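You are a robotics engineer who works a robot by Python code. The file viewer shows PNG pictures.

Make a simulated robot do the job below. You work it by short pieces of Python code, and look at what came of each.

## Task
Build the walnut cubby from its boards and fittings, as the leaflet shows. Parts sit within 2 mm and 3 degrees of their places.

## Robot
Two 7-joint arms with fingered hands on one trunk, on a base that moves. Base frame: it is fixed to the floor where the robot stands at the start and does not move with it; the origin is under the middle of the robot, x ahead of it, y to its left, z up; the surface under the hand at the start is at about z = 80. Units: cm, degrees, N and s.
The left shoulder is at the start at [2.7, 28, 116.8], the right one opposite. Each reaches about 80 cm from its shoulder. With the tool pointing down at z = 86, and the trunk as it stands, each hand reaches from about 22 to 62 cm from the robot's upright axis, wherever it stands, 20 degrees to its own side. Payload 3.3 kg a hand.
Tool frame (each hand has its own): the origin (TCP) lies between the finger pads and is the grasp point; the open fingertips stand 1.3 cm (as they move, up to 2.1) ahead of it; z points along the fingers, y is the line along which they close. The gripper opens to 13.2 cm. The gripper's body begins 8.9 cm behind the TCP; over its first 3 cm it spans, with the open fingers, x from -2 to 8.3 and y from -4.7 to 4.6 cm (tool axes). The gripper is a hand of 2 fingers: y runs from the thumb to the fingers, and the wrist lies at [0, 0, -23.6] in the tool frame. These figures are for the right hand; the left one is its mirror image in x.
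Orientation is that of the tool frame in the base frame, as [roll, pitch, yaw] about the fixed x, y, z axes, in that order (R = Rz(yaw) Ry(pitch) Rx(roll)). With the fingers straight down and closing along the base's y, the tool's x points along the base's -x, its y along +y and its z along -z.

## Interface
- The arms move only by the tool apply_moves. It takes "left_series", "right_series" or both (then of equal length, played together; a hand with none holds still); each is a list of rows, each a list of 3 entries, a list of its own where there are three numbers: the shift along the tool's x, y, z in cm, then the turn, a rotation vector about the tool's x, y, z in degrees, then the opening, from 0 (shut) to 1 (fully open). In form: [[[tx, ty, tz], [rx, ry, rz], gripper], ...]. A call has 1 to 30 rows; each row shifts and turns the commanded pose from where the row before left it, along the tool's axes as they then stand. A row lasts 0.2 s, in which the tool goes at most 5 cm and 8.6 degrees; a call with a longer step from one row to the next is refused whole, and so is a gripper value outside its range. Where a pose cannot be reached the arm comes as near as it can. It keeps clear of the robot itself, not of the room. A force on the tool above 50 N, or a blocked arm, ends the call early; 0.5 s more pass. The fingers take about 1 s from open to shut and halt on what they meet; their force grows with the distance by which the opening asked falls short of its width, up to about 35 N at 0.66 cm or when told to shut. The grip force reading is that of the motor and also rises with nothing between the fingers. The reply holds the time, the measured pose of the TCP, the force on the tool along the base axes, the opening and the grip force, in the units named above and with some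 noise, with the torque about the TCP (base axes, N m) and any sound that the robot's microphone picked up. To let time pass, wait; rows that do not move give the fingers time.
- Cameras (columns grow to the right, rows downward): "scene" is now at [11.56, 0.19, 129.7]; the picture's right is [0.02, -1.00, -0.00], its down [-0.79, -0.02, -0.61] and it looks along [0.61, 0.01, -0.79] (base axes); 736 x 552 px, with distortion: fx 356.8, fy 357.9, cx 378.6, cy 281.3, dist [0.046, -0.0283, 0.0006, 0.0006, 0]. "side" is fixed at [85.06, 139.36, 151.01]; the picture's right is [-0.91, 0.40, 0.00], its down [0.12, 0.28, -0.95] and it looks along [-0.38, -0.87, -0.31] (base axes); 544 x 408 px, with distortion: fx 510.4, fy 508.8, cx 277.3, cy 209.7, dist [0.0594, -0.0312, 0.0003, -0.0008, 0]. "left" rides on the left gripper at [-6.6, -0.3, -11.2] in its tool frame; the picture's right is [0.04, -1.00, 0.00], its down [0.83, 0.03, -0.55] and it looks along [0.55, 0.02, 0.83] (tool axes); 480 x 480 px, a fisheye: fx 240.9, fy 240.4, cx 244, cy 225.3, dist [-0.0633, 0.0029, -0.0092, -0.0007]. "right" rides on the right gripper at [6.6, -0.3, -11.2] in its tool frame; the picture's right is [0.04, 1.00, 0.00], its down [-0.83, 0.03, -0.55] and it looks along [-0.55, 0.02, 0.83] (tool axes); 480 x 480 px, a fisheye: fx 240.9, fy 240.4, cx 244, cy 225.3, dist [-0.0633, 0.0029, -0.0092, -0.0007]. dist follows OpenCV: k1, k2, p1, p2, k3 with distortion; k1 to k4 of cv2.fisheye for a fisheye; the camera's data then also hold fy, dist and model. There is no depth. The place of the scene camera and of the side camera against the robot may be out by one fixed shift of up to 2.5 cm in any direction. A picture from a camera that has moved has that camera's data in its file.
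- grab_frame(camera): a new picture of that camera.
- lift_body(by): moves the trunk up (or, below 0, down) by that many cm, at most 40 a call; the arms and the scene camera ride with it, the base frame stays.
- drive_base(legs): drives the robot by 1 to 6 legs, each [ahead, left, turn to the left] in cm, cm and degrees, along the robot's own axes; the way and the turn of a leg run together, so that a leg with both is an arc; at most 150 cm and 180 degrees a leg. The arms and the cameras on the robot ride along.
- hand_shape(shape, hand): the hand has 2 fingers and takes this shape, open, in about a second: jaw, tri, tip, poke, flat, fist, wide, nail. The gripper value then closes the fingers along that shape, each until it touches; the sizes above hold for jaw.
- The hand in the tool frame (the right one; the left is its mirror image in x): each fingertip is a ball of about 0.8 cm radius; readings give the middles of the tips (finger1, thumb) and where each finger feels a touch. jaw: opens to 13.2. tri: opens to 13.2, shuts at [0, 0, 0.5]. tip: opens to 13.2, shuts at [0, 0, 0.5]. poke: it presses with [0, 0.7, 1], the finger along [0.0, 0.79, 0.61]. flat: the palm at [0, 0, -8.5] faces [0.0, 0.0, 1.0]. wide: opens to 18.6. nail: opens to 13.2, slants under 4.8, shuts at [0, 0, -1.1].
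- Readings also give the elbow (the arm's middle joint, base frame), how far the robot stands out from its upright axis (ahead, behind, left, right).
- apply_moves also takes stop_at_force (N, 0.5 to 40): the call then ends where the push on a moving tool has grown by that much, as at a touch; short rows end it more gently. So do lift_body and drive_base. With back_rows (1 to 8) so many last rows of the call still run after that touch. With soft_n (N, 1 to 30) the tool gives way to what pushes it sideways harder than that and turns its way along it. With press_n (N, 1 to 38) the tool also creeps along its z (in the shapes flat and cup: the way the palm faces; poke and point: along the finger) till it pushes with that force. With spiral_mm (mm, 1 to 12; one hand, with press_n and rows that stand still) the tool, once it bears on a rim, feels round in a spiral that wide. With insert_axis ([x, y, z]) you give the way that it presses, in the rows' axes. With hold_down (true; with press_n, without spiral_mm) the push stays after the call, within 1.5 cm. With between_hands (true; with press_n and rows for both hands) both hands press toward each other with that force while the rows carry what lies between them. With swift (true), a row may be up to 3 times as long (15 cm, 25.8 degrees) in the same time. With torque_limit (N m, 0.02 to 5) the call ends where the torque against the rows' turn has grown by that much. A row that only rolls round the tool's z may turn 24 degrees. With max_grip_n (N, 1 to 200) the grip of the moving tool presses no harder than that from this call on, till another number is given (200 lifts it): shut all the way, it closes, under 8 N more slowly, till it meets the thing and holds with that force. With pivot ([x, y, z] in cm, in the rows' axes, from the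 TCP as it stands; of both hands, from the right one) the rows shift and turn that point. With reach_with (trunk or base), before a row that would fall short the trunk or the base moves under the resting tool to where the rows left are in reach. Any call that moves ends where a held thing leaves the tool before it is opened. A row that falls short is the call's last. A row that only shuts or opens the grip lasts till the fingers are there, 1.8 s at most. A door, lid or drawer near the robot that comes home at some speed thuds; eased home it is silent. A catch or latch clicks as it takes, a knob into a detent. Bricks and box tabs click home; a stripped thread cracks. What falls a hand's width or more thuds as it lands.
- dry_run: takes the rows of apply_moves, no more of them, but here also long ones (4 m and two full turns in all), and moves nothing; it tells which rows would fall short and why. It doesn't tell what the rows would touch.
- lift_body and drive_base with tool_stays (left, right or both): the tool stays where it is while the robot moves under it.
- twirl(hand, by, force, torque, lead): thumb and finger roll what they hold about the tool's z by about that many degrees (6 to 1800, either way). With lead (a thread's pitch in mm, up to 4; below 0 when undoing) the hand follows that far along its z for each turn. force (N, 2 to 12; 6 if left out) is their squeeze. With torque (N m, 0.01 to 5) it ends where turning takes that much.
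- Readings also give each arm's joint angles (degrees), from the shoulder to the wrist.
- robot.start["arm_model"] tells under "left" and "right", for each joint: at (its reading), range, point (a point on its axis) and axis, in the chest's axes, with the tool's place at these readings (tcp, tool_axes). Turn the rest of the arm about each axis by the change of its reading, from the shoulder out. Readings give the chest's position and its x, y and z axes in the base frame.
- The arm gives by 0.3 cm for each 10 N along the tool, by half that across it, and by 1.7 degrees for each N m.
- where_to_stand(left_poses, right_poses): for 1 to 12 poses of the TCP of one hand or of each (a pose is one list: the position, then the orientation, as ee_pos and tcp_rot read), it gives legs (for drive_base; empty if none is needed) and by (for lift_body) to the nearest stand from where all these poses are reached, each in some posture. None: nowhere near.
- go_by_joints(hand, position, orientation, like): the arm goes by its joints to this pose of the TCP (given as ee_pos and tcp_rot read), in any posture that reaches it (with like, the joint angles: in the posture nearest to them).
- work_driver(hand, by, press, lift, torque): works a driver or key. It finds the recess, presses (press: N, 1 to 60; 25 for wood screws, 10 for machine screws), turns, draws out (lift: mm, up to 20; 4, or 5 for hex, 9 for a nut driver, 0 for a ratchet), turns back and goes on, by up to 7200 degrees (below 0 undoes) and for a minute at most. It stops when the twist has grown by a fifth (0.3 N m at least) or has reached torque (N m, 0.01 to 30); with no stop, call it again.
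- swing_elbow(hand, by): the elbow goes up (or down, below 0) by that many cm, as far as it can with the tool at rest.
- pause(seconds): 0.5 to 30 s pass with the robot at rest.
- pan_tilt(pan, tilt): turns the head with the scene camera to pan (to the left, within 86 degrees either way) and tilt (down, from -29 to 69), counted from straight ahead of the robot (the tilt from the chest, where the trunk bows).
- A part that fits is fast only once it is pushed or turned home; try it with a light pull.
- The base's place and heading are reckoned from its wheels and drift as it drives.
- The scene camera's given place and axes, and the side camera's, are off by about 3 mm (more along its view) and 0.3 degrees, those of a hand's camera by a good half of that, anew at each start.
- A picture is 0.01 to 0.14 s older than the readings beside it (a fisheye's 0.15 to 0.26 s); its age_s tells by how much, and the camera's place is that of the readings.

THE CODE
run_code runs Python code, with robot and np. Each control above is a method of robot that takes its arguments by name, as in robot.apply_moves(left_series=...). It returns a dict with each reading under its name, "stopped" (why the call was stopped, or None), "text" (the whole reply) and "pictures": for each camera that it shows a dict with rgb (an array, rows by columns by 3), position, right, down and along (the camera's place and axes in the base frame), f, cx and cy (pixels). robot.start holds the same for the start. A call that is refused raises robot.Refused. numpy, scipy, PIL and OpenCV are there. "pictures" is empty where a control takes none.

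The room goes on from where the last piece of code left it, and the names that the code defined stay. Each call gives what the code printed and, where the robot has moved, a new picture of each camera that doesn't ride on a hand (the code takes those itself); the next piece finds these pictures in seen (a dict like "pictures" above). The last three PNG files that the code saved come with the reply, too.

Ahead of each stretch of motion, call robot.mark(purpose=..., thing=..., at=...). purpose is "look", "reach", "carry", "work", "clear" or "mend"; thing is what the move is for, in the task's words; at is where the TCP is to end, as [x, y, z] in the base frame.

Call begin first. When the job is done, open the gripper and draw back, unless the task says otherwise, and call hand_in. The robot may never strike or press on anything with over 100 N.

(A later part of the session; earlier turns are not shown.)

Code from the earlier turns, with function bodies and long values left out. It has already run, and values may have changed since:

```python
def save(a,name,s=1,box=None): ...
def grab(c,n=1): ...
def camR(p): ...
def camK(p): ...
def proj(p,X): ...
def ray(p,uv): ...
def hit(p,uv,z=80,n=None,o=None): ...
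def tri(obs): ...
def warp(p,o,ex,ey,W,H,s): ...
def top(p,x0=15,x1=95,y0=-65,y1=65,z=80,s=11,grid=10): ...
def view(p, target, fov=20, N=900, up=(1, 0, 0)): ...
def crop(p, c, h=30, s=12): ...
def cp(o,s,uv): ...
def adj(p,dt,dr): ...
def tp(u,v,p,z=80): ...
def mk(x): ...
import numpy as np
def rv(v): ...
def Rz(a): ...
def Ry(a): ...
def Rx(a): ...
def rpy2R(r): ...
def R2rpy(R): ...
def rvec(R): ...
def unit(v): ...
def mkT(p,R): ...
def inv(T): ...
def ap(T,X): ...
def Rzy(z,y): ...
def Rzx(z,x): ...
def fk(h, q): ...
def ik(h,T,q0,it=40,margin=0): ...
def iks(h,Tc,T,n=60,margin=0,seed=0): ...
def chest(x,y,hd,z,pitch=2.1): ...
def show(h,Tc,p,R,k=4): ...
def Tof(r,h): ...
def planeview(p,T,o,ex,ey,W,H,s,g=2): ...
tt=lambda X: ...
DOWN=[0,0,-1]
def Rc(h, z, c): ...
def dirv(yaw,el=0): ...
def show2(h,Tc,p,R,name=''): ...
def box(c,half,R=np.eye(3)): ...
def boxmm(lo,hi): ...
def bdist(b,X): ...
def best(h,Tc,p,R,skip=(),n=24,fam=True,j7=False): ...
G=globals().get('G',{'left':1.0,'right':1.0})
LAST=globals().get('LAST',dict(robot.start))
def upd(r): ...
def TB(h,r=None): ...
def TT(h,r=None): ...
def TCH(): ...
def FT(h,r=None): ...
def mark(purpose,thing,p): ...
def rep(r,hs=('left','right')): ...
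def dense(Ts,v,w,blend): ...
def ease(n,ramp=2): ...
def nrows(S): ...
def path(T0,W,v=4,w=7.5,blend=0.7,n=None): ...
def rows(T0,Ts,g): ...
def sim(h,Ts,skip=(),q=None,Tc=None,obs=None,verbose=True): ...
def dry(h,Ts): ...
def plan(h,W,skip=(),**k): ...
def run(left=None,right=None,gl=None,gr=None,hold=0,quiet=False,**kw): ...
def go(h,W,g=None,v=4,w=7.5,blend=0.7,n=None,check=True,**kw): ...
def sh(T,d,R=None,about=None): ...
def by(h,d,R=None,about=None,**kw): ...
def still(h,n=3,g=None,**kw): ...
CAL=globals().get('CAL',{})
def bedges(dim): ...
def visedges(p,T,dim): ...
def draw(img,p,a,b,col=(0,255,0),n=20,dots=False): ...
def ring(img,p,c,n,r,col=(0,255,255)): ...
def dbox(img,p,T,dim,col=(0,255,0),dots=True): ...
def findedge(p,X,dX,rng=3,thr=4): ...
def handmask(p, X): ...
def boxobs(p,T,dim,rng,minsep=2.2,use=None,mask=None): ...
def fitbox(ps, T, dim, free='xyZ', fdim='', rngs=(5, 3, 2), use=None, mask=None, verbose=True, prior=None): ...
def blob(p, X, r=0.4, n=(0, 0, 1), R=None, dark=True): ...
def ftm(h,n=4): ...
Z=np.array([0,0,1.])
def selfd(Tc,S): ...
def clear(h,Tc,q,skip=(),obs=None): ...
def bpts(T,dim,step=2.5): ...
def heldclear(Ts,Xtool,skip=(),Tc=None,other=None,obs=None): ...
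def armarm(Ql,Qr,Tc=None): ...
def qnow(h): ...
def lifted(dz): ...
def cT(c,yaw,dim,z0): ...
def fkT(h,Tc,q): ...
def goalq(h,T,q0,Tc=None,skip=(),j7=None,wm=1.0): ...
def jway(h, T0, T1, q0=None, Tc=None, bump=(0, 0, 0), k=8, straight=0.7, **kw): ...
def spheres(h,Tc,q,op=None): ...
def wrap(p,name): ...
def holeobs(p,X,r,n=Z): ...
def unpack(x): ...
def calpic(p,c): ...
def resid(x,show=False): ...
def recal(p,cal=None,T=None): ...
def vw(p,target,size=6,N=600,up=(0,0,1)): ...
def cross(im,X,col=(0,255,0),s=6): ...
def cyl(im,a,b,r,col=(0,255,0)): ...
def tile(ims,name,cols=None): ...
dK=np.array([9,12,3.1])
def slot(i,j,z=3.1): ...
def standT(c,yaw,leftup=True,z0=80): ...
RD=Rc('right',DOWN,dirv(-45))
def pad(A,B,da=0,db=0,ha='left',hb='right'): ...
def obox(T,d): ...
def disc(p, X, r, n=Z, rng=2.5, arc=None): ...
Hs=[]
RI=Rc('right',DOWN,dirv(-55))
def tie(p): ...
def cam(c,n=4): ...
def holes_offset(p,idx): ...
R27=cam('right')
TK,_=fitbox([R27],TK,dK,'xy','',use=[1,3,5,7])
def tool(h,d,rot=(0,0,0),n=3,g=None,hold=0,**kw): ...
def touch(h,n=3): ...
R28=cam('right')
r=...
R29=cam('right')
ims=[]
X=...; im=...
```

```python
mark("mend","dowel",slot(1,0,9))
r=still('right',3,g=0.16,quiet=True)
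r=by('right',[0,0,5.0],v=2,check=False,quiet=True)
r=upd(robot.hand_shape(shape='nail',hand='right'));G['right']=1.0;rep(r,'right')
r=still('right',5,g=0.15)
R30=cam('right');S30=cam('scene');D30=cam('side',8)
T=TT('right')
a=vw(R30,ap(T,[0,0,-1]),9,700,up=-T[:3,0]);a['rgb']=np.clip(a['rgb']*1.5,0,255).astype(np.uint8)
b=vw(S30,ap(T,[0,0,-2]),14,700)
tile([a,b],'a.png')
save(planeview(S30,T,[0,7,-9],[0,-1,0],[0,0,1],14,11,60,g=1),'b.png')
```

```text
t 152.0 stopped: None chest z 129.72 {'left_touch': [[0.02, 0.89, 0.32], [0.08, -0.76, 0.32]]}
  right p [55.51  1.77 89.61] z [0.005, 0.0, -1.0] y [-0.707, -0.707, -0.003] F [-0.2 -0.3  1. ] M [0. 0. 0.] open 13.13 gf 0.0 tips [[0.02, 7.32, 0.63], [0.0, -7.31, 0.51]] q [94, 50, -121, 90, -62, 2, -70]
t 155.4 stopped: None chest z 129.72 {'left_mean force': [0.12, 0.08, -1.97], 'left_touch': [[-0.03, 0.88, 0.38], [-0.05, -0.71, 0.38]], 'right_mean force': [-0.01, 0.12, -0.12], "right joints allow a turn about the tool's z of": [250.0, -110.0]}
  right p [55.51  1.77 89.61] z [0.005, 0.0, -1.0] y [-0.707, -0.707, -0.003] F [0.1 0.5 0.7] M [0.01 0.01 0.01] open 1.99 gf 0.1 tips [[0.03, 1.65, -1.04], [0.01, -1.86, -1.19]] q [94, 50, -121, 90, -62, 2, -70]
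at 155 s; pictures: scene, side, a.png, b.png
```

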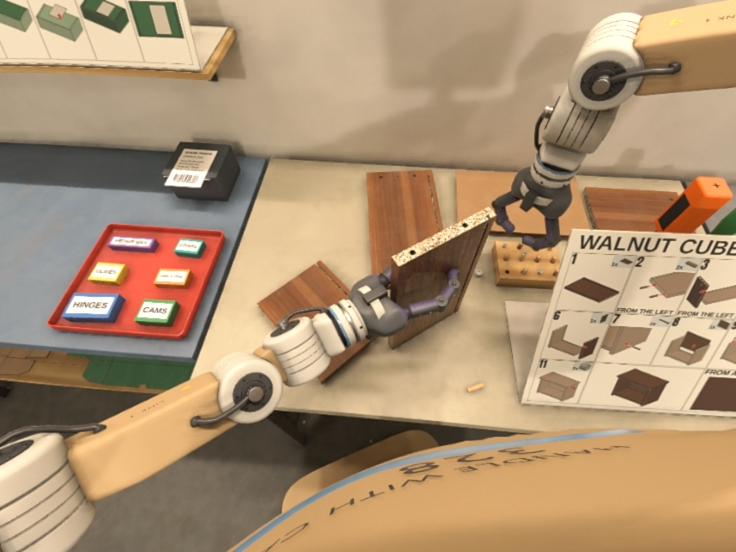

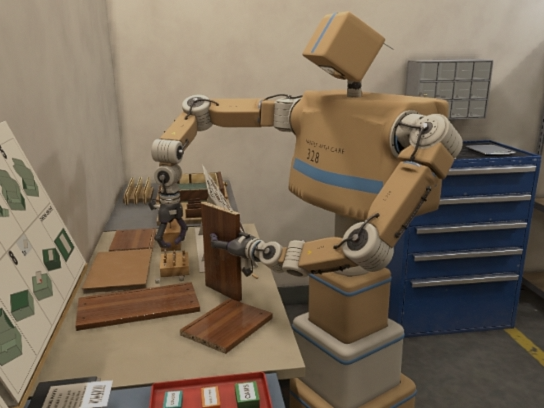

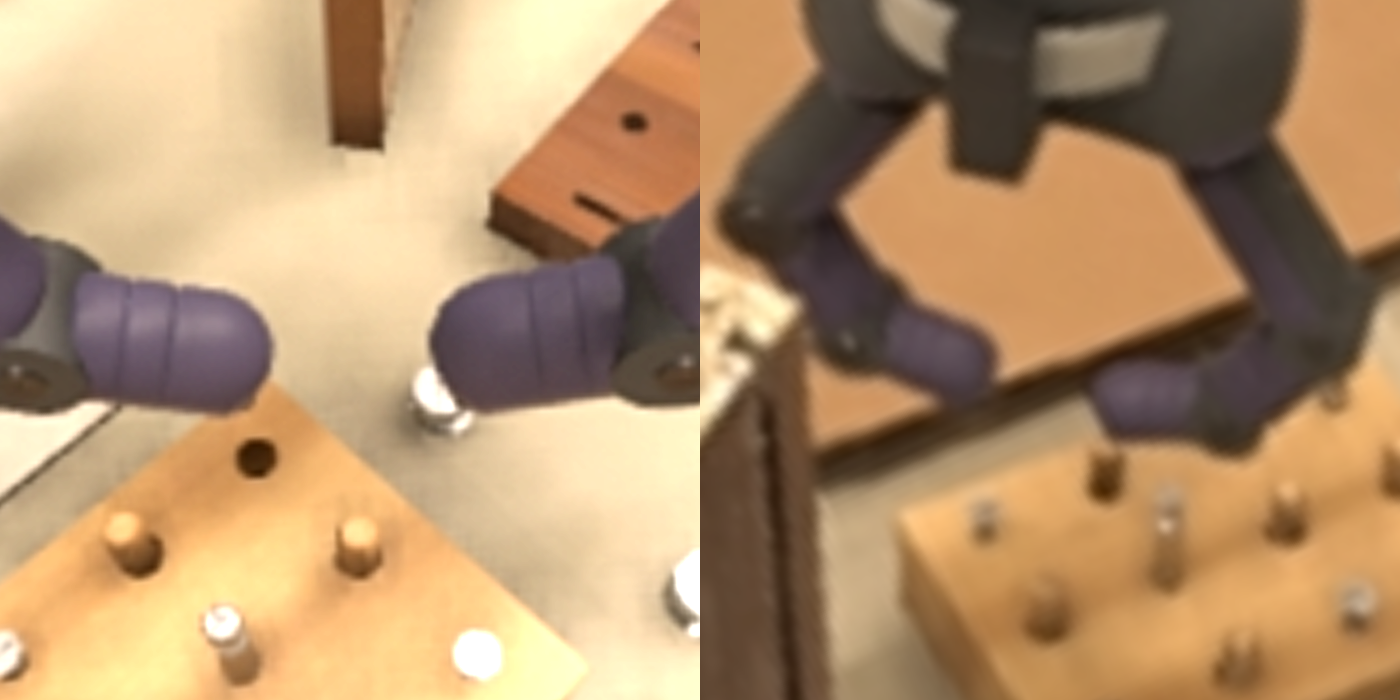

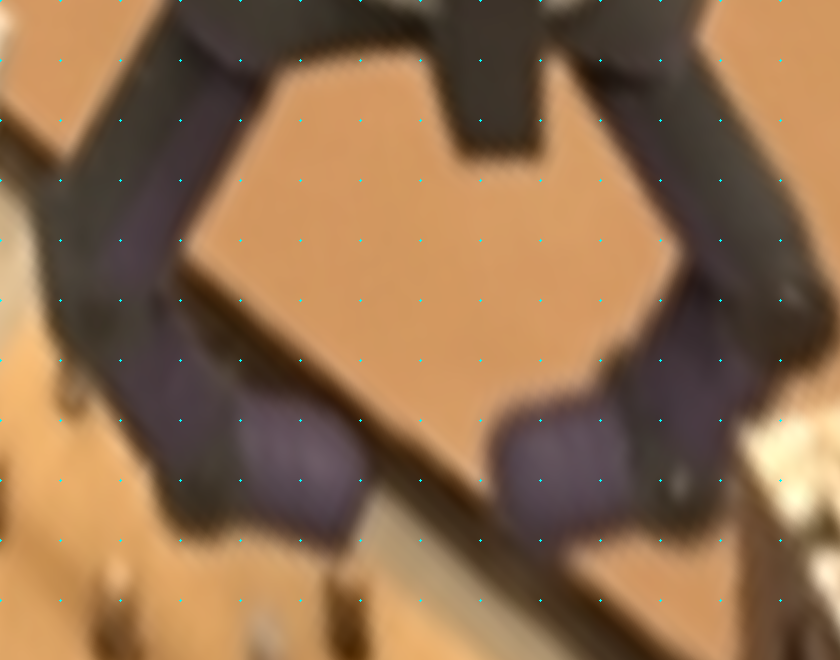

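```python
mark("reach","dowel",slot(1,0,3.2))
RN=Rc('right',DOWN,dirv(-63))
r=go('right',mkT(slot(1,0,5.0),RN),v=2,hold=1,check=False)
p=cam('right');TK,_=fitbox([p],TK,dK,'xy','',use=[1,3,5,7])
X=disc(p,slot(1,0,4.45),0.3);H=disc(p,slot(1,0),0.5,arc=(p['position']*[1,1,0]-slot(1,0)*[1,1,0],-0.3));print(X-H,ap(inv(TT('right')),X),ap(inv(TT('right')),H))
im=vw(p,slot(1,0,4),11,700,up=-TT('right')[:3,0]);cross(im,X);cross(im,H,(255,0,0));save(im,'a.png')
```

```text
t 156.6 stopped: None chest z 129.72 {'left_touch': [[0.1, 0.94, 0.34], [-0.01, -0.69, 0.44]], "right joints allow a turn about the tool's z of": [240.0, -120.0]}
  right p [55.47  1.66 84.92] z [0.002, -0.001, -1.0] y [-0.89, -0.456, -0.002] F [-1.   1.1 -0.9] M [-0.01 -0.02  0.01] open 1.99 gf 0.1 tips [[0.03, 1.65, -1.04], [0.01, -1.86, -1.19]] q [86, 48, -119, 84, -57, 0, -55]
fit c [55.39 -2.75 81.55] o [50.77 -8.66 80.  ] rpy [ 0.    0.   -1.13] dim [ 9.  12.   3.1] n 60 mad 0.65
[ 0.06 -0.03  1.35] [ 0.01 -0.1   0.47] [-0.05 -0.06  1.82]
at 157 s; pictures: scene, side, a.png
```

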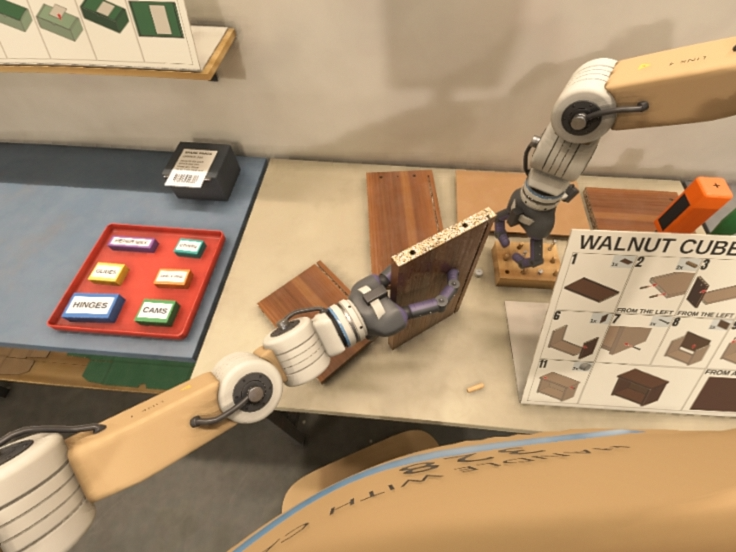

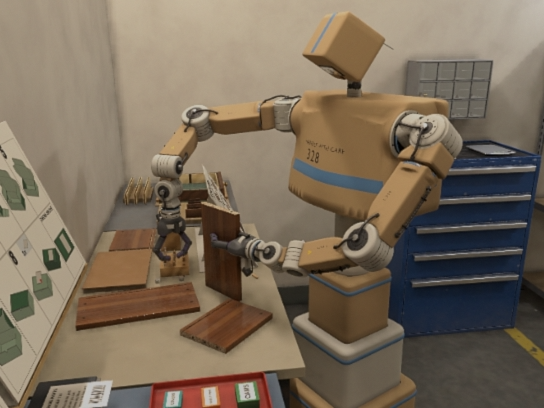

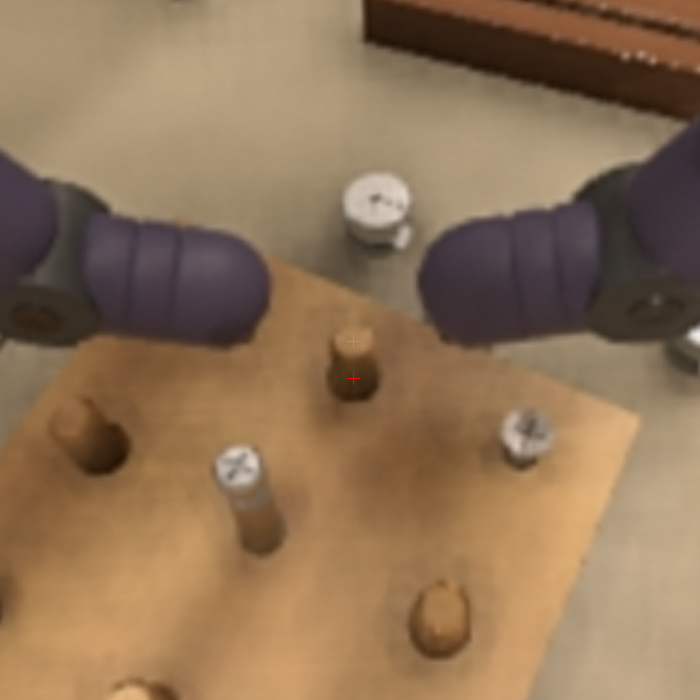

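```python
r=tool('right',[-0.01,-0.06,1.72],n=6,stop_at_force=3)
def look(p=None,zt=-1.3,size=4):
    p=p or cam('right',1);T=p['TR'];X=disc(p,ap(T,[0,0,zt]),0.3,rng=4);print('top in tool',ap(inv(T),X),LAST['clock'])
    im=vw(p,ap(T,[0,0,-0.3]),size,400,up=-T[:3,0]);cyl(im,ap(T,[0,0,zt]),ap(T,[0,0,zt+3]),0.4);im['rgb']=np.clip(im['rgb']*1.6,0,255).astype(np.uint8);return im
ims=[look()]
if not r['stopped']:
    r=still('right',1,g=0,max_grip_n=10);ims.append(look())
    for k in range(2):
        r=upd(robot.pause(seconds=2));print(r['right_touch'],r['right_opening'],r['right_grip_force'],r['right_fingertips']);ims.append(look())
tile(ims,'a.png')
```

```text
t 158.1 stopped: None chest z 129.72 {'left_touch': [[0.04, 0.84, 0.4], [0.02, -0.66, 0.33]], "right joints allow a turn about the tool's z of": [250.0, -120.0]}
  right p [55.57  1.75 83.32] z [0.002, -0.001, -1.0] y [-0.888, -0.46, -0.002] F [0.  1.2 0.7] M [0.01 0.   0.  ] open 1.99 gf 0.1 tips [[0.03, 1.65, -1.04], [0.01, -1.86, -1.19]] q [83, 46, -119, 81, -55, 0, -56]
top in tool [ 0.07  0.1  -1.3 ] 158.1
t 159.5 stopped: None chest z 129.72 {'left_mean force': [0.02, -0.01, -1.68], 'left_touch': [[0.05, 0.95, 0.42], [0.03, -0.76, 0.41]], 'right_mean force': [-0.08, 0.06, 0.05], 'right_touch': [[-0.26, 0.2, -0.59], [-0.24, -0.52, -0.82]], "right joints allow a turn about the tool's z of": [250.0, -120.0]}
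  right p [55.54  1.71 83.32] z [0.002, -0.001, -1.0] y [-0.889, -0.459, -0.002] F [-0.5 -0.4  0.8] M [-0.01 -0.   -0.01] open 0.35 gf 10.1 tips [[-0.01, 0.76, -1.08], [0.05, -1.11, -1.2]] q [83, 46, -119, 81, -55, 0, -56]
top in tool [-0.16 -0.17 -1.3 ] 159.5
[[-0.21, 0.17, -0.57], [-0.28, -0.42, -0.75]] 0.28 10.5 [[-0.01, 0.76, -1.08], [0.05, -1.11, -1.2]]
top in tool [-0.2   0.02 -1.3 ] 162.1
[[-0.16, 0.24, -0.55], [-0.23, -0.49, -0.62]] 0.26 9.9 [[-0.01, 0.76, -1.08], [0.05, -1.11, -1.2]]
top in tool [-0.18  0.02 -1.3 ] 164.7
at 165 s; pictures: scene, side, a.png
```

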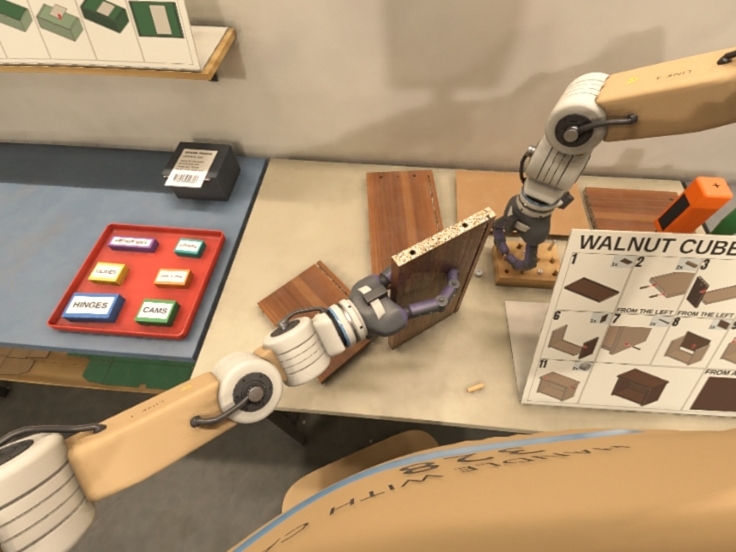

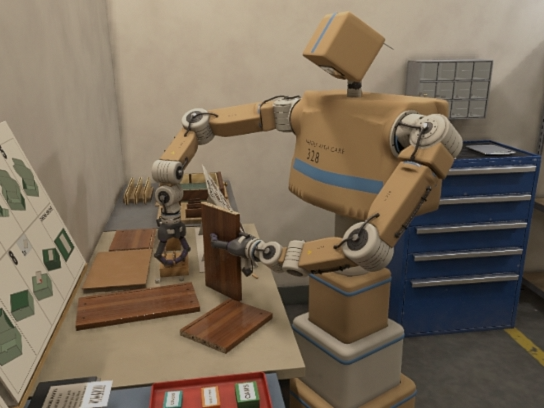

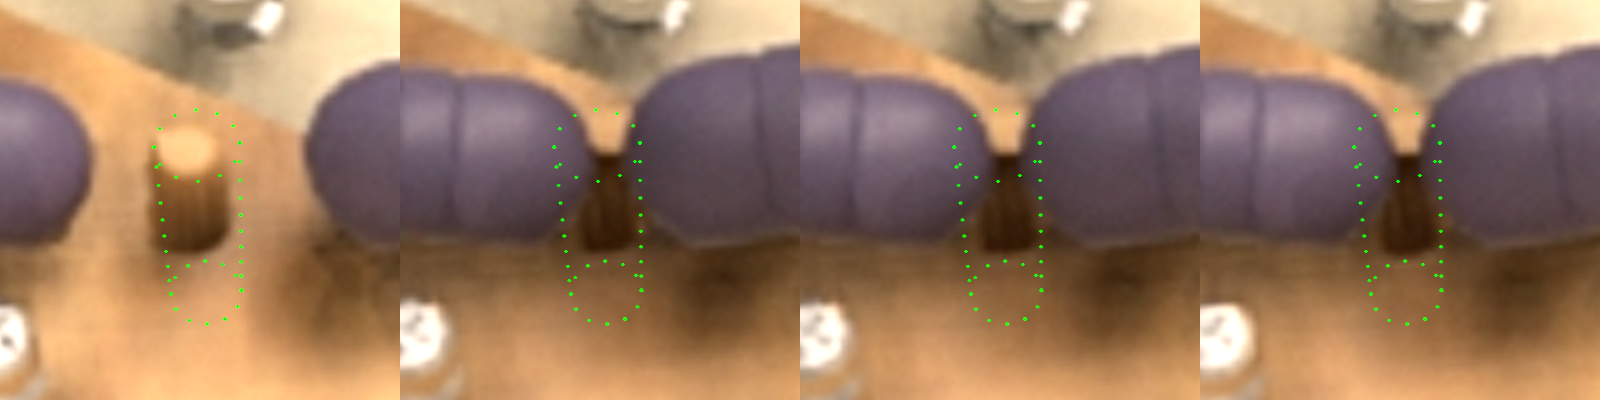

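```python
mark("mend","dowel",slot(1,0,3.2))
r=still('right',2,g=0.11,quiet=True)
r=tool('right',[-0.18,0,0.08],n=2,hold=1)
ims=[look()]
r=still('right',1,g=0,max_grip_n=10);ims.append(look())
for k in range(2):
    r=upd(robot.pause(seconds=2));print(r['right_touch'],r['right_opening'],r['right_grip_force'],r['right_fingertips']);ims.append(look())
tile(ims,'a.png')
```

```text
t 167.4 stopped: None chest z 129.72 {'left_touch': [[-0.04, 0.9, 0.43], [0.09, -0.73, 0.44]], "right joints allow a turn about the tool's z of": [250.0, -120.0]}
  right p [55.6   1.89 83.12] z [0.002, -0.001, -1.0] y [-0.888, -0.46, -0.002] F [ 0.   0.  -0.5] M [-0.03 -0.02  0.02] open 1.37 gf 0.0 tips [[0.0, 1.48, -1.08], [0.06, -1.56, -1.19]] q [83, 46, -119, 81, -55, 0, -56]
top in tool [ 0.12 -0.04 -1.3 ] 167.4
t 168.5 stopped: None chest z 129.72 {'left_mean force': [0.04, -0.08, -1.93], 'left_touch': [[0.03, 0.88, 0.4], [-0.05, -0.75, 0.5]], 'right_mean force': [0.04, 0.15, 0.31], 'right_touch': [[0.11, 0.28, -0.94], [0.06, -0.38, -0.99]], "right joints allow a turn about the tool's z of": [250.0, -120.0]}
  right p [55.61  1.87 83.12] z [0.002, -0.001, -1.0] y [-0.889, -0.459, -0.002] F [-0.4  0.4 -0.6] M [ 0.    0.   -0.02] open 0.53 gf 10.1 tips [[-0.02, 0.85, -1.22], [0.05, -0.95, -1.27]] q [83, 46, -119, 81, -55, 0, -56]
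top in tool [ 0.12 -0.01 -1.3 ] 168.5
[[0.05, 0.39, -0.88], [0.08, -0.39, -0.92]] 0.44 9.7 [[-0.02, 0.85, -1.22], [-0.01, -1.0, -1.16]]
top in tool [ 0.17  0.04 -1.3 ] 170.6
[[0.1, 0.36, -0.87], [0.12, -0.39, -0.88]] 0.44 9.6 [[-0.02, 0.85, -1.22], [-0.01, -1.0, -1.16]]
top in tool [ 0.17  0.04 -1.3 ] 172.6
at 173 s; pictures: scene, side, a.png
```

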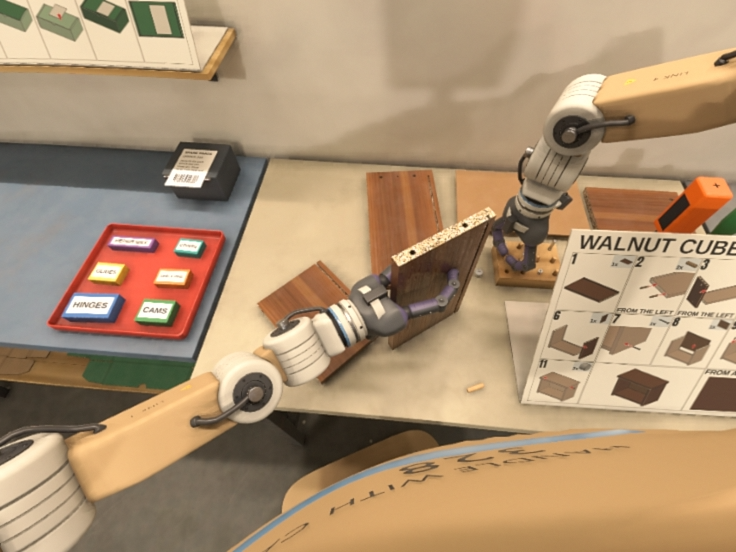

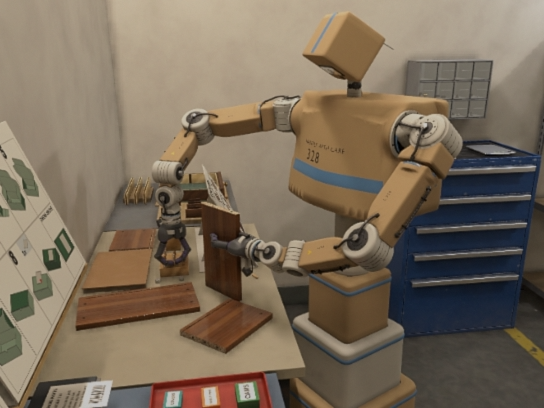

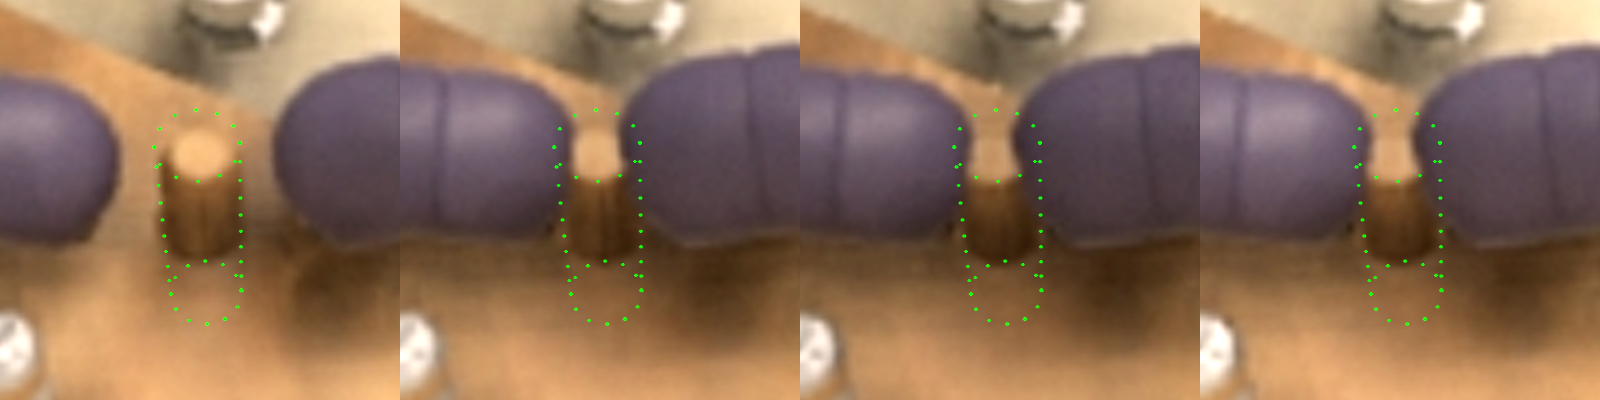

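```python
ftm('right',1)
mark("carry","dowel",[43,15.5,109])
r=by('right',[0,0,1.0],n=3,check=False);ims=[look()]
for k in range(3):
    r=upd(robot.pause(seconds=1.5));print(r.get('right_touch'),r['right_opening'],r['right_grip_force'],r['right_fingertips']);ims.append(look())
tile(ims,'a.png')
```

```text
right mean F [-0.02 -0.27  0.15] M [-0.01  0.02  0.01] [[0.13, 0.41, -0.87], [0.11, -0.45, -1.0]]
t 174.1 stopped: None chest z 129.72 {'left_touch': [[0.07, 0.93, 0.45], [-0.04, -0.65, 0.44]], 'right_touch': [[0.16, 0.4, -0.92], [0.07, -0.42, -0.9]], "right joints allow a turn about the tool's z of": [240.0, -120.0]}
  right p [55.52  1.75 84.23] z [0.002, -0.001, -1.0] y [-0.889, -0.459, -0.002] F [-1.5 -1.2  0.5] M [0.01 0.01 0.01] open 0.44 gf 10.2 tips [[-0.02, 0.85, -1.22], [-0.01, -1.0, -1.16]] q [84, 47, -119, 82, -56, 0, -56]
top in tool [ 0.16  0.03 -1.3 ] 174.1
[[0.12, 0.43, -0.86], [0.07, -0.38, -0.96]] 0.44 10.1 [[-0.02, 0.85, -1.22], [-0.01, -1.0, -1.16]]
top in tool [ 0.16  0.02 -1.3 ] 176.2
[[0.09, 0.42, -0.88], [0.05, -0.37, -0.92]] 0.44 10.2 [[-0.02, 0.85, -1.22], [-0.01, -1.0, -1.16]]
top in tool [ 0.16  0.02 -1.3 ] 178.2
[[0.07, 0.4, -0.91], [0.04, -0.41, -0.88]] 0.43 9.9 [[0.04, 0.94, -1.06], [-0.01, -1.0, -1.16]]
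top in tool [ 0.17  0.03 -1.3 ] 179.7
at 180 s; pictures: scene, side, a.png
```

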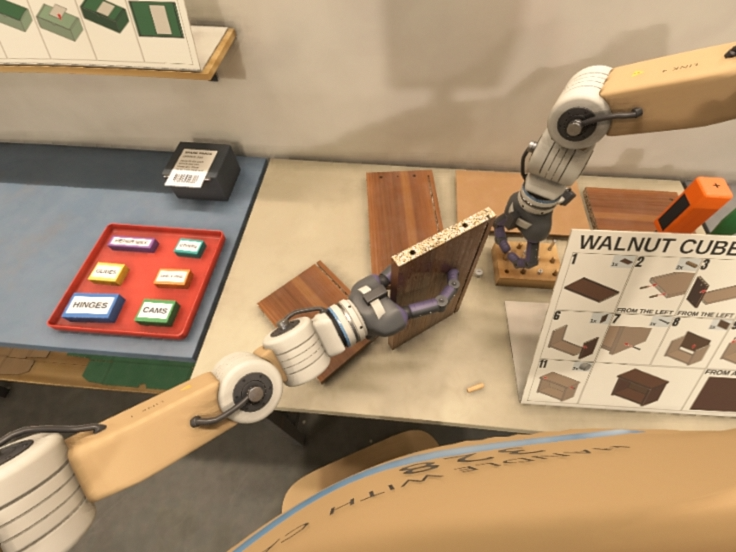

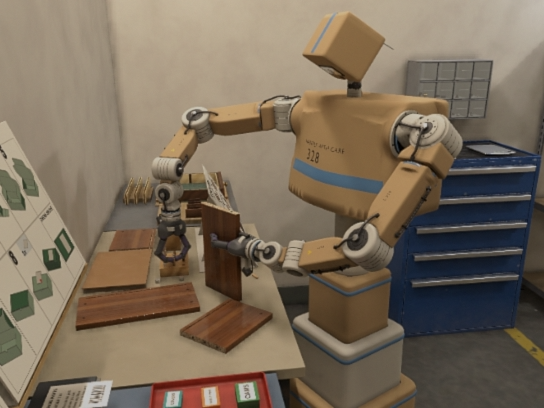

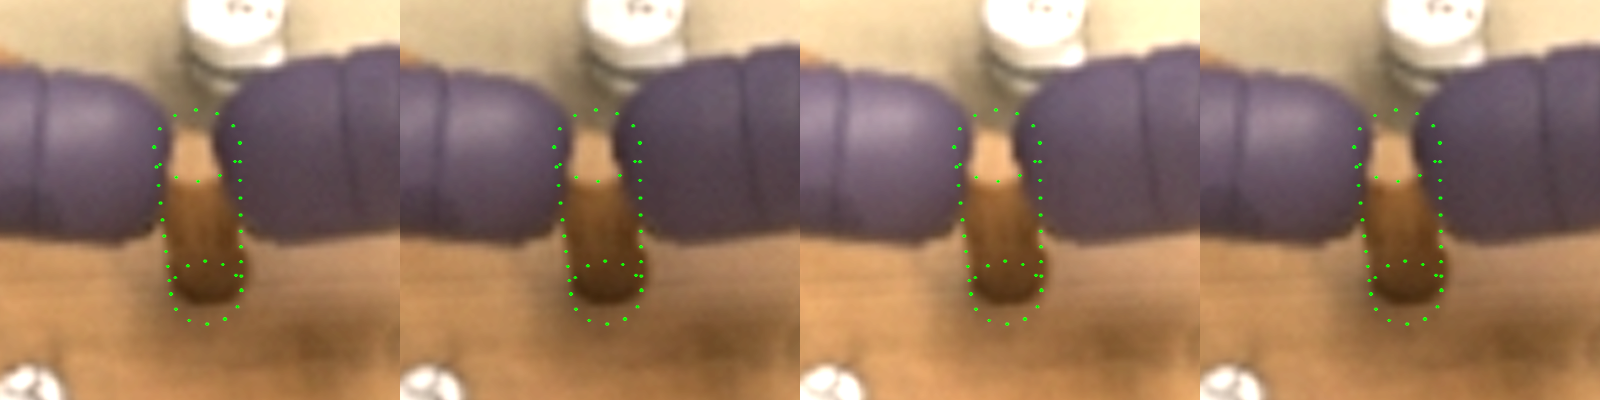

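```python
Tpre=mkT(Hs[0]+[0,0,2.5],RI)
T0=TT('right')
Ts=path(T0,[sh(T0,[0,0,4]),sh(T0,[-1,1,17]),mkT([51,7,111.5],RI),sh(Tpre,[0,0,2]),Tpre],v=3);sim('right',Ts)
r=run(right=Ts,hold=1)
R31=cam('right',3);S31=cam('scene',3)
T=TT('right')
H=blob(R31,Hs[0],0.4,R=0.62);print('hole',H,ap(inv(T),H))
ims=[vw(R31,Hs[0]+0.5*Z,5,600,up=dirv(125)),vw(S31,Hs[0]+Z,7,600)]
for im in ims: cross(im,H);cyl(im,ap(T,[0.1,0,-1.25]),ap(T,[0.1,0,1.75]),0.4,(255,0,0))
tile(ims,'a.png')
```

```text
sim right n 16 err 0.0@10 clear 4.6 leaf@6 margin 1 j5@10 qend [ 121.   32. -107.  119.  -77.   23.  -15.]
t 184.1 stopped: None chest z 129.54 {'left_touch': [[-0.03, 0.82, 0.41], [0.02, -0.65, 0.4]], 'right_touch': [[0.16, 0.44, -0.78], [0.09, -0.45, -0.87]], "right joints allow a turn about the tool's z of": [180.0, -160.0]}
  right p [ 43.19  15.55 109.34] z [-0.007, -0.005, -1.0] y [-0.821, -0.571, 0.009] F [-1.   0.7 -0.3] M [-0.01  0.01  0.04] open 0.42 gf 9.6 tips [[0.04, 0.94, -1.06], [-0.01, -1.0, -1.16]] q [127, 30, -115, 120, -70, 25, -13]
hole [ 43.21  15.32 106.8 ] [0.2  0.09 2.54]
at 184 s; pictures: scene, side, a.png
```

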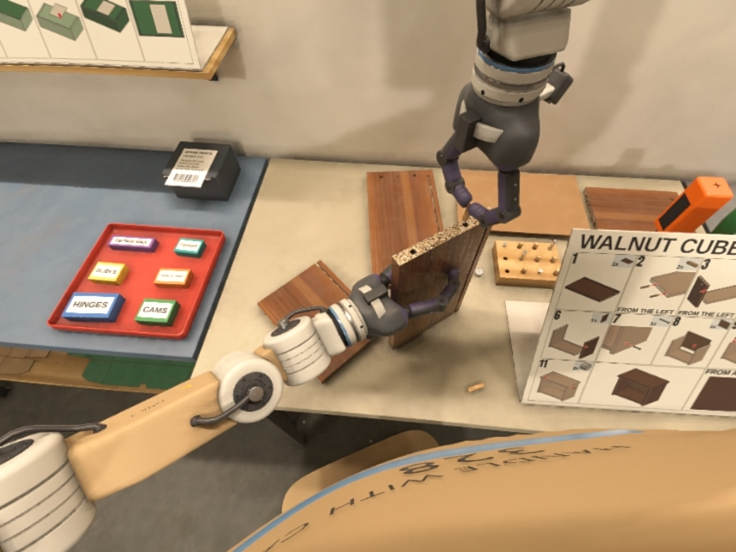

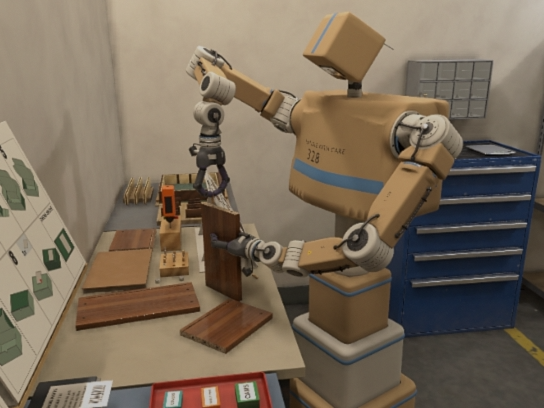

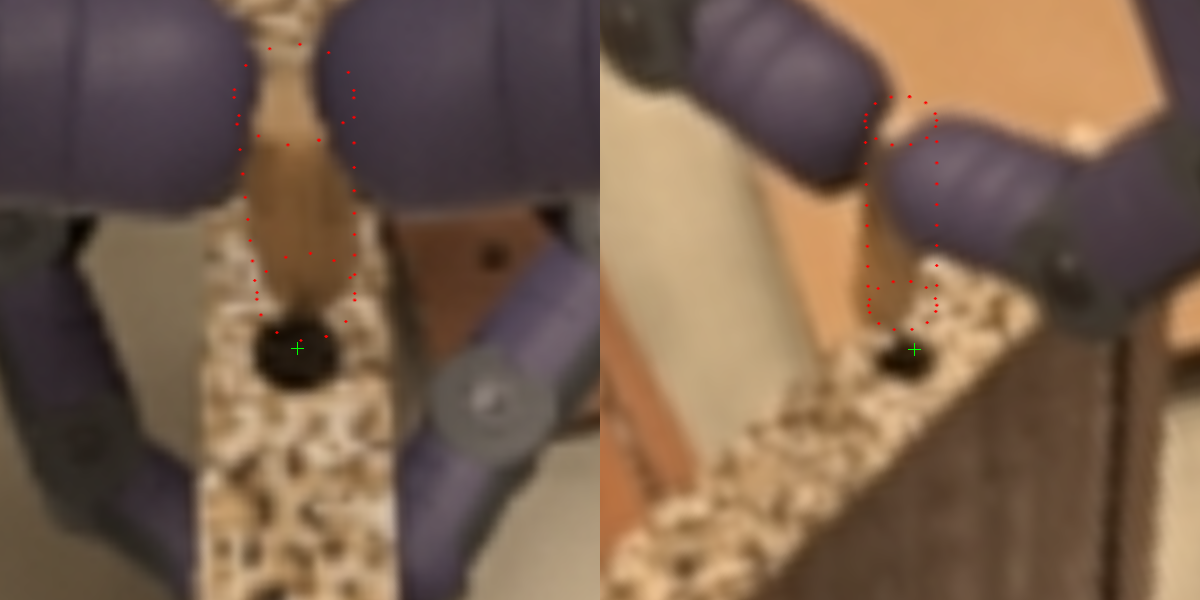

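```python
def tri2(ims,uvs,W=600):
    ob=[(im,np.array([u-W*i,v],float)) for i,(im,(u,v)) in enumerate(zip(ims,uvs))]
    return tri(ob)
Xh,e1=tri2(ims,[(297,353),(907,358)]);Xt,e2=tri2(ims,[(303,280),(886,312)])
print(Xh,e1,Xt,e2);print('hole',ap(inv(T),Xh),'tip',ap(inv(T),Xt),'diff tool',T[:3,:3].T@(Xh-Xt))
```

```text
[ 43.21  15.36 106.65] [array([ 3.6, -2.1]), array([2.9, 0.8])] [ 43.15  15.62 107.58] [array([ 5.9, -3.3]), array([4.5, 1.3])]
hole [0.16 0.06 2.69] tip [-0.08 -0.03  1.76] diff tool [0.24 0.09 0.93]
at 184 s; pictures: none, as the robot has not moved
```

```python
tipT=ap(inv(T),Xt)
Tn=sh(T,(Xh-Xt)+[0,0,0.22],rv(T[:3,1]*3.8),Xt)
r=go('right',Tn,n=3,hold=1,check=False)
R32=cam('right',3);S32=cam('scene',3);T=TT('right')
ims=[vw(R32,Xh+0.3*Z,4,600,up=dirv(125)),vw(S32,Xh+0.5*Z,5,600)]
for im in ims: cross(im,Xh);cross(im,ap(T,tipT),(255,0,0))
tile(ims,'a.png')
```

```text
t 185.1 stopped: None chest z 129.52 {'left_touch': [[0.0, 0.88, 0.36], [-0.05, -0.67, 0.4]], 'right_touch': [[-0.02, 0.43, -0.77], [0.16, -0.41, -0.93]], "right joints allow a turn about the tool's z of": [180.0, -160.0]}
  right p [ 43.15  15.44 108.54] z [0.029, -0.054, -0.998] y [-0.82, -0.572, 0.007] F [ 0.2 -0.3  0. ] M [0.   0.   0.01] open 0.42 gf 9.8 tips [[0.04, 0.94, -1.06], [-0.01, -1.0, -1.16]] q [128, 27, -117, 120, -70, 24, -10]
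at 185 s; pictures: scene, side, a.png
```

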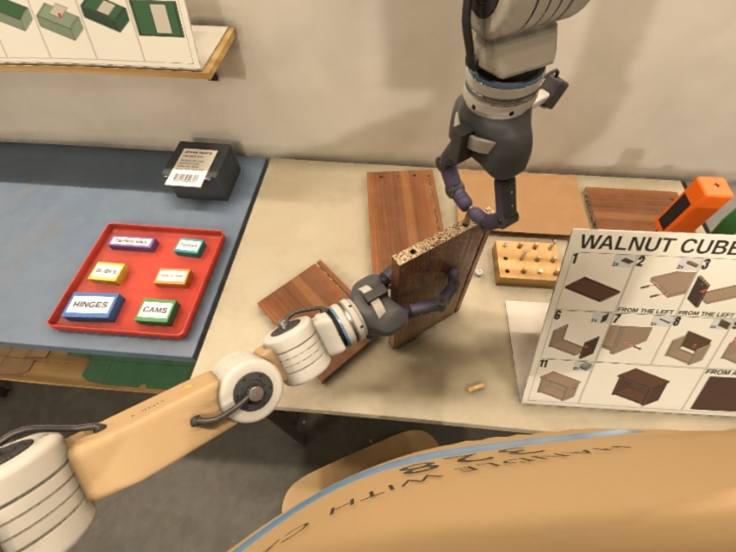

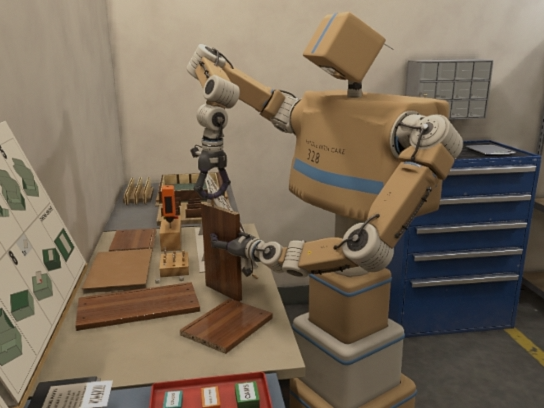

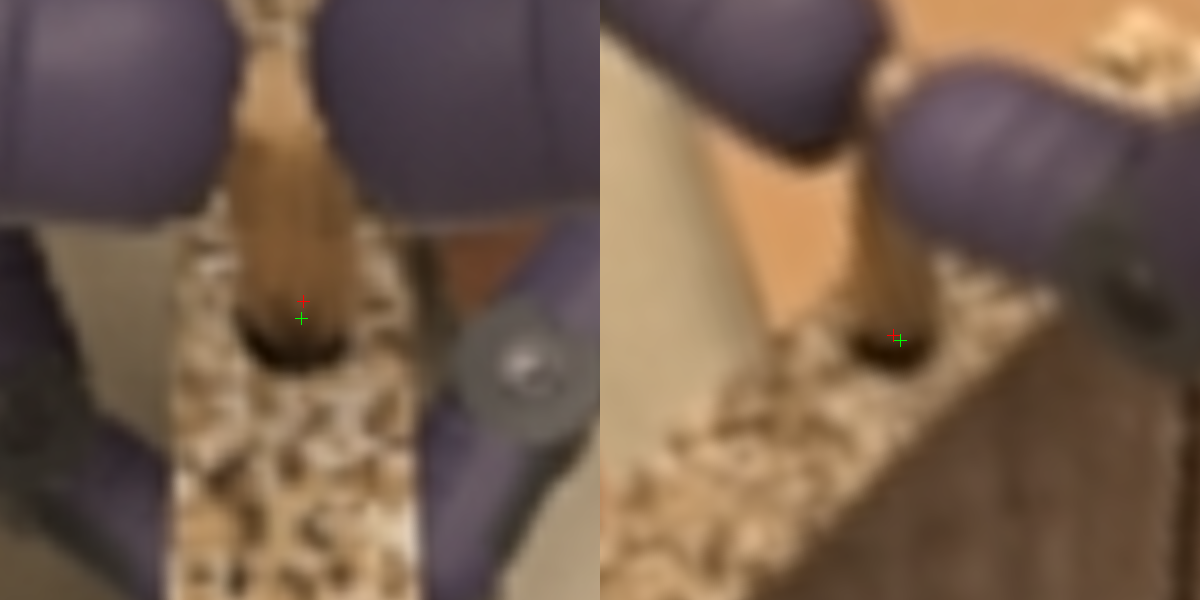

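```python
mark("work","dowel",Xh+[0,0,0.1])
r=by('right',[0,0,-1.8],n=9,stop_at_force=8,check=False);rep(r,'left')
R33=cam('right',2);S33=cam('scene',2)
tile([vw(R33,Xh+0.3*Z,4,500,up=dirv(125)),vw(S33,Xh+0.5*Z,5,500)],'a.png')
```

```text
t 187.0 stopped: stopped in row 7 (right hand): the force on the tool changed by as much as was asked; the commanded pose now lies on the row's line, as far along as the tool got chest z 129.52 {'left_touch': [[0.0, 0.87, 0.38], [0.0, -0.67, 0.41]], 'right_touch': [[0.12, 0.4, -0.75], [0.08, -0.39, -0.93]], "right joints allow a turn about the tool's z of": [180.0, -160.0], 'stopped in row 7 (right hand)': "the force on the tool changed by as much as was asked; the commanded pose now lies on the row's line, as far along as the tool got"}
  right p [ 43.15  15.52 107.78] z [0.03, -0.055, -0.998] y [-0.82, -0.572, 0.007] F [-0.7  0.1  1.4] M [ 0.   -0.01  0.03] open 0.44 gf 10.0 tips [[0.11, 1.0, -1.07], [-0.02, -0.97, -1.31]] q [126, 27, -117, 120, -69, 22, -10]
t 187.0 stopped: stopped in row 7 (right hand): the force on the tool changed by as much as was asked; the commanded pose now lies on the row's line, as far along as the tool got chest z 129.52 {'left_touch': [[0.0, 0.87, 0.38], [0.0, -0.67, 0.41]], 'right_touch': [[0.12, 0.4, -0.75], [0.08, -0.39, -0.93]], "right joints allow a turn about the tool's z of": [180.0, -160.0], 'stopped in row 7 (right hand)': "the force on the tool changed by as much as was asked; the commanded pose now lies on the row's line, as far along as the tool got"}
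  left p [42.47 16.59 97.95] z [0.579, -0.815, -0.007] y [-0.815, -0.579, 0.036] F [ 0.2 -0.7 -2.6] M [-0.03 -0.01  0.01] open 1.32 gf 35.6 tips [[0.03, 1.4, 0.39], [0.04, -1.12, 0.37]] q [39, 2, -90, 71, 8, 13, -47]
at 187 s; pictures: scene, side, a.png
```

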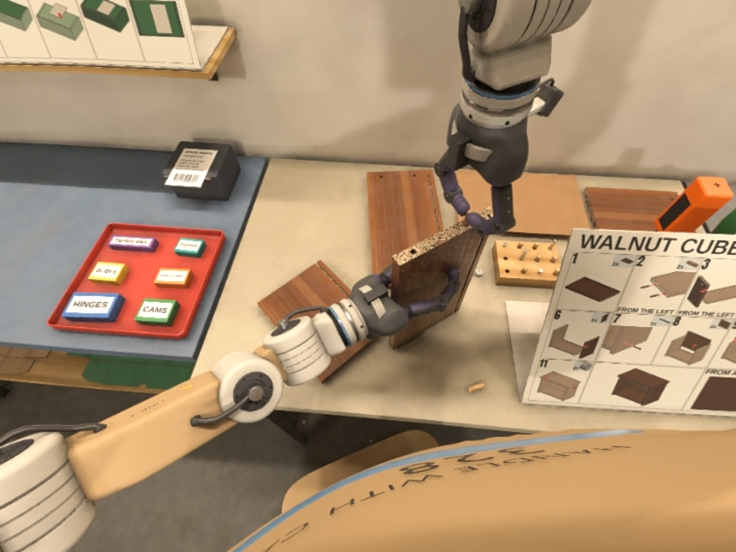

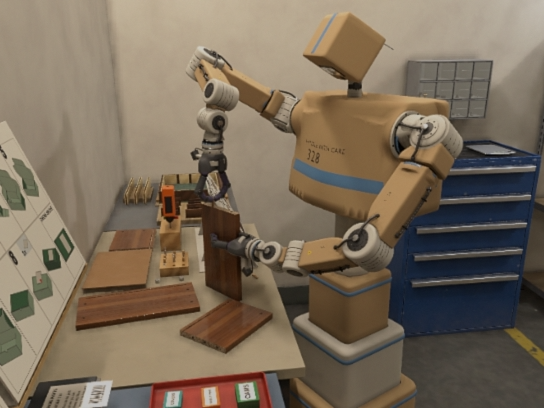

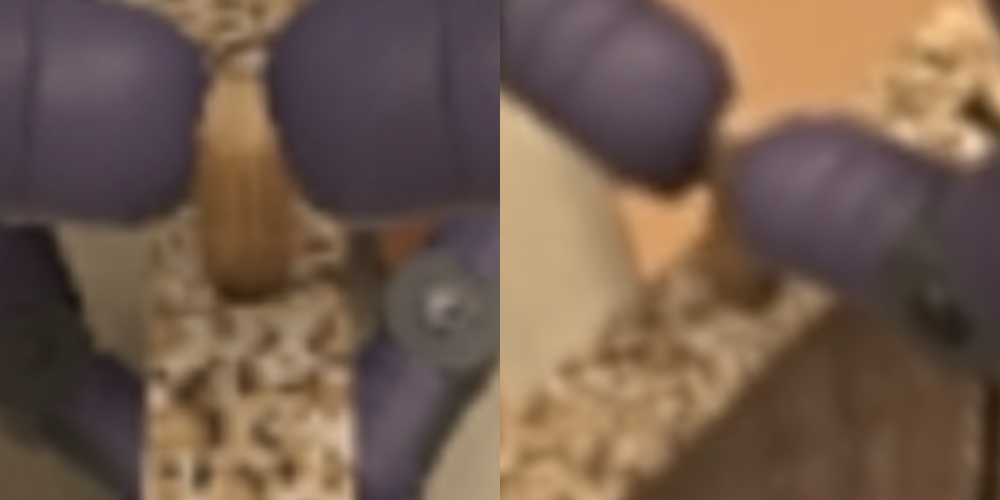

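```python
r=by('right',[0,0,-1.6],n=10,stop_at_force=24,max_grip_n=25,check=False);rep(r,'left')
R34=cam('right',2);S34=cam('scene',2)
tile([vw(R34,Xh+0.3*Z,4,500,up=dirv(125)),vw(S34,Xh+0.5*Z,5,500)],'a.png')
```

```text
t 189.5 stopped: None chest z 129.64 {'left_touch': [[-0.04, 0.96, 0.42], [0.06, -0.75, 0.35]], 'right_touch': [[0.2, 0.38, -0.49], [0.21, -0.3, -0.72]], "right joints allow a turn about the tool's z of": [180.0, -160.0]}
  right p [ 43.25  15.58 106.48] z [0.033, -0.053, -0.998] y [-0.82, -0.572, 0.003] F [-1.5  1.4  9.9] M [-0.14 -0.05  0.01] open 0.46 gf 24.8 tips [[0.03, 1.0, -1.21], [0.02, -0.86, -1.27]] q [124, 26, -118, 120, -69, 20, -10]
t 189.5 stopped: None chest z 129.64 {'left_touch': [[-0.04, 0.96, 0.42], [0.06, -0.75, 0.35]], 'right_touch': [[0.2, 0.38, -0.49], [0.21, -0.3, -0.72]], "right joints allow a turn about the tool's z of": [180.0, -160.0]}
  left p [42.48 16.6  97.96] z [0.578, -0.816, -0.006] y [-0.816, -0.578, 0.036] F [ 1.  -0.9 -3.5] M [ 0.02 -0.03  0.03] open 1.32 gf 35.2 tips [[0.03, 1.4, 0.39], [0.03, -1.16, 0.32]] q [40, 2, -90, 71, 8, 14, -47]
at 190 s; pictures: scene, side, a.png
```

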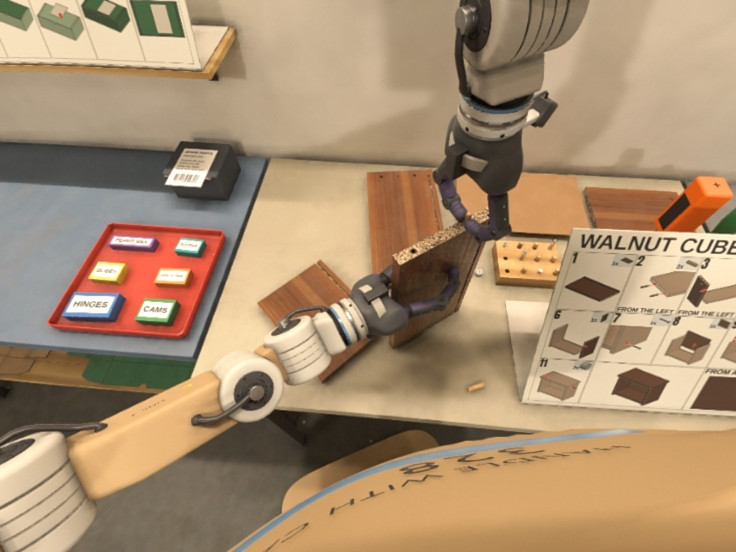

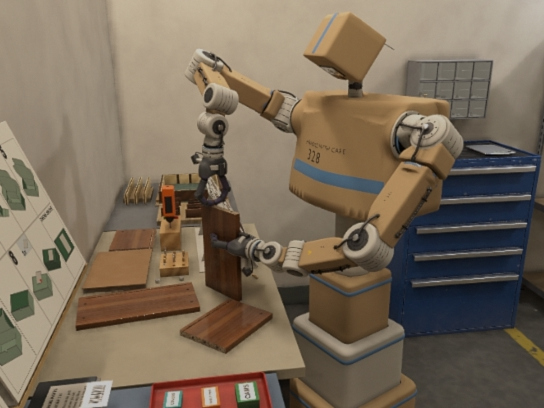

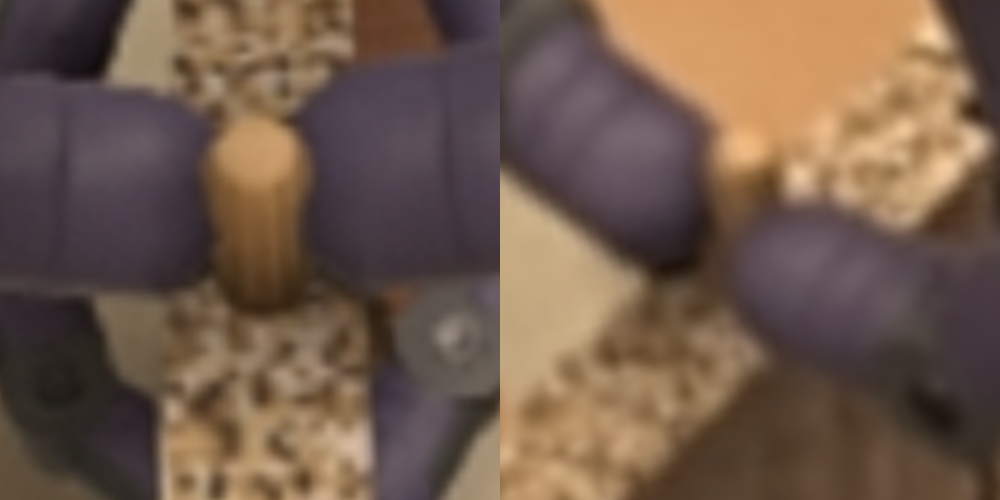

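```python
r=still('right',2,g=0.1,quiet=True)
Tn=mkT([Xh[0],Xh[1],109.5],RI)
r=go('right',Tn,v=1.5,check=False,quiet=True)
R35=cam('right',2);S35=cam('scene',2)
obs=[]
for p in (R35,S35): obs.append((p,proj(p,disc(p,[Xh[0],Xh[1],108.8],0.3,rng=5))))
Xd,e=tri(obs);print('dowel top',Xd,e,ap(inv(TT('right')),Xd))
ims=[vw(R35,Xh+1.2*Z,5,500,up=dirv(125)),vw(S35,Xh+1.2*Z,6,500)]
for im in ims: cross(im,Xd);cross(im,Xh,(255,0,0))
tile(ims,'a.png')
r=still('right',1,g=0,max_grip_n=200)
```

```text
dowel top [ 43.17  15.44 108.59] [array([ 0.8, -0.4]), array([-0.3, -0.2])] [-0.05  0.18  0.48]
t 194.3 stopped: None chest z 129.62 {'left_mean force': [0.05, -0.07, -1.89], 'left_touch': [[-0.01, 0.89, 0.44], [0.01, -0.68, 0.35]], 'right_mean force': [-0.11, 0.18, -0.05], "right joints allow a turn about the tool's z of": [180.0, -160.0]}
  right p [ 43.35  15.49 109.06] z [0.004, -0.003, -1.0] y [-0.818, -0.575, -0.002] F [ 0.1 -0.4  0.1] M [-0.04  0.01  0.  ] open 0.0 gf 35.0 tips [[0.01, 0.49, -1.17], [0.01, -0.68, -1.17]] q [128, 30, -116, 120, -69, 24, -13]
at 194 s; pictures: scene, side, a.png
```

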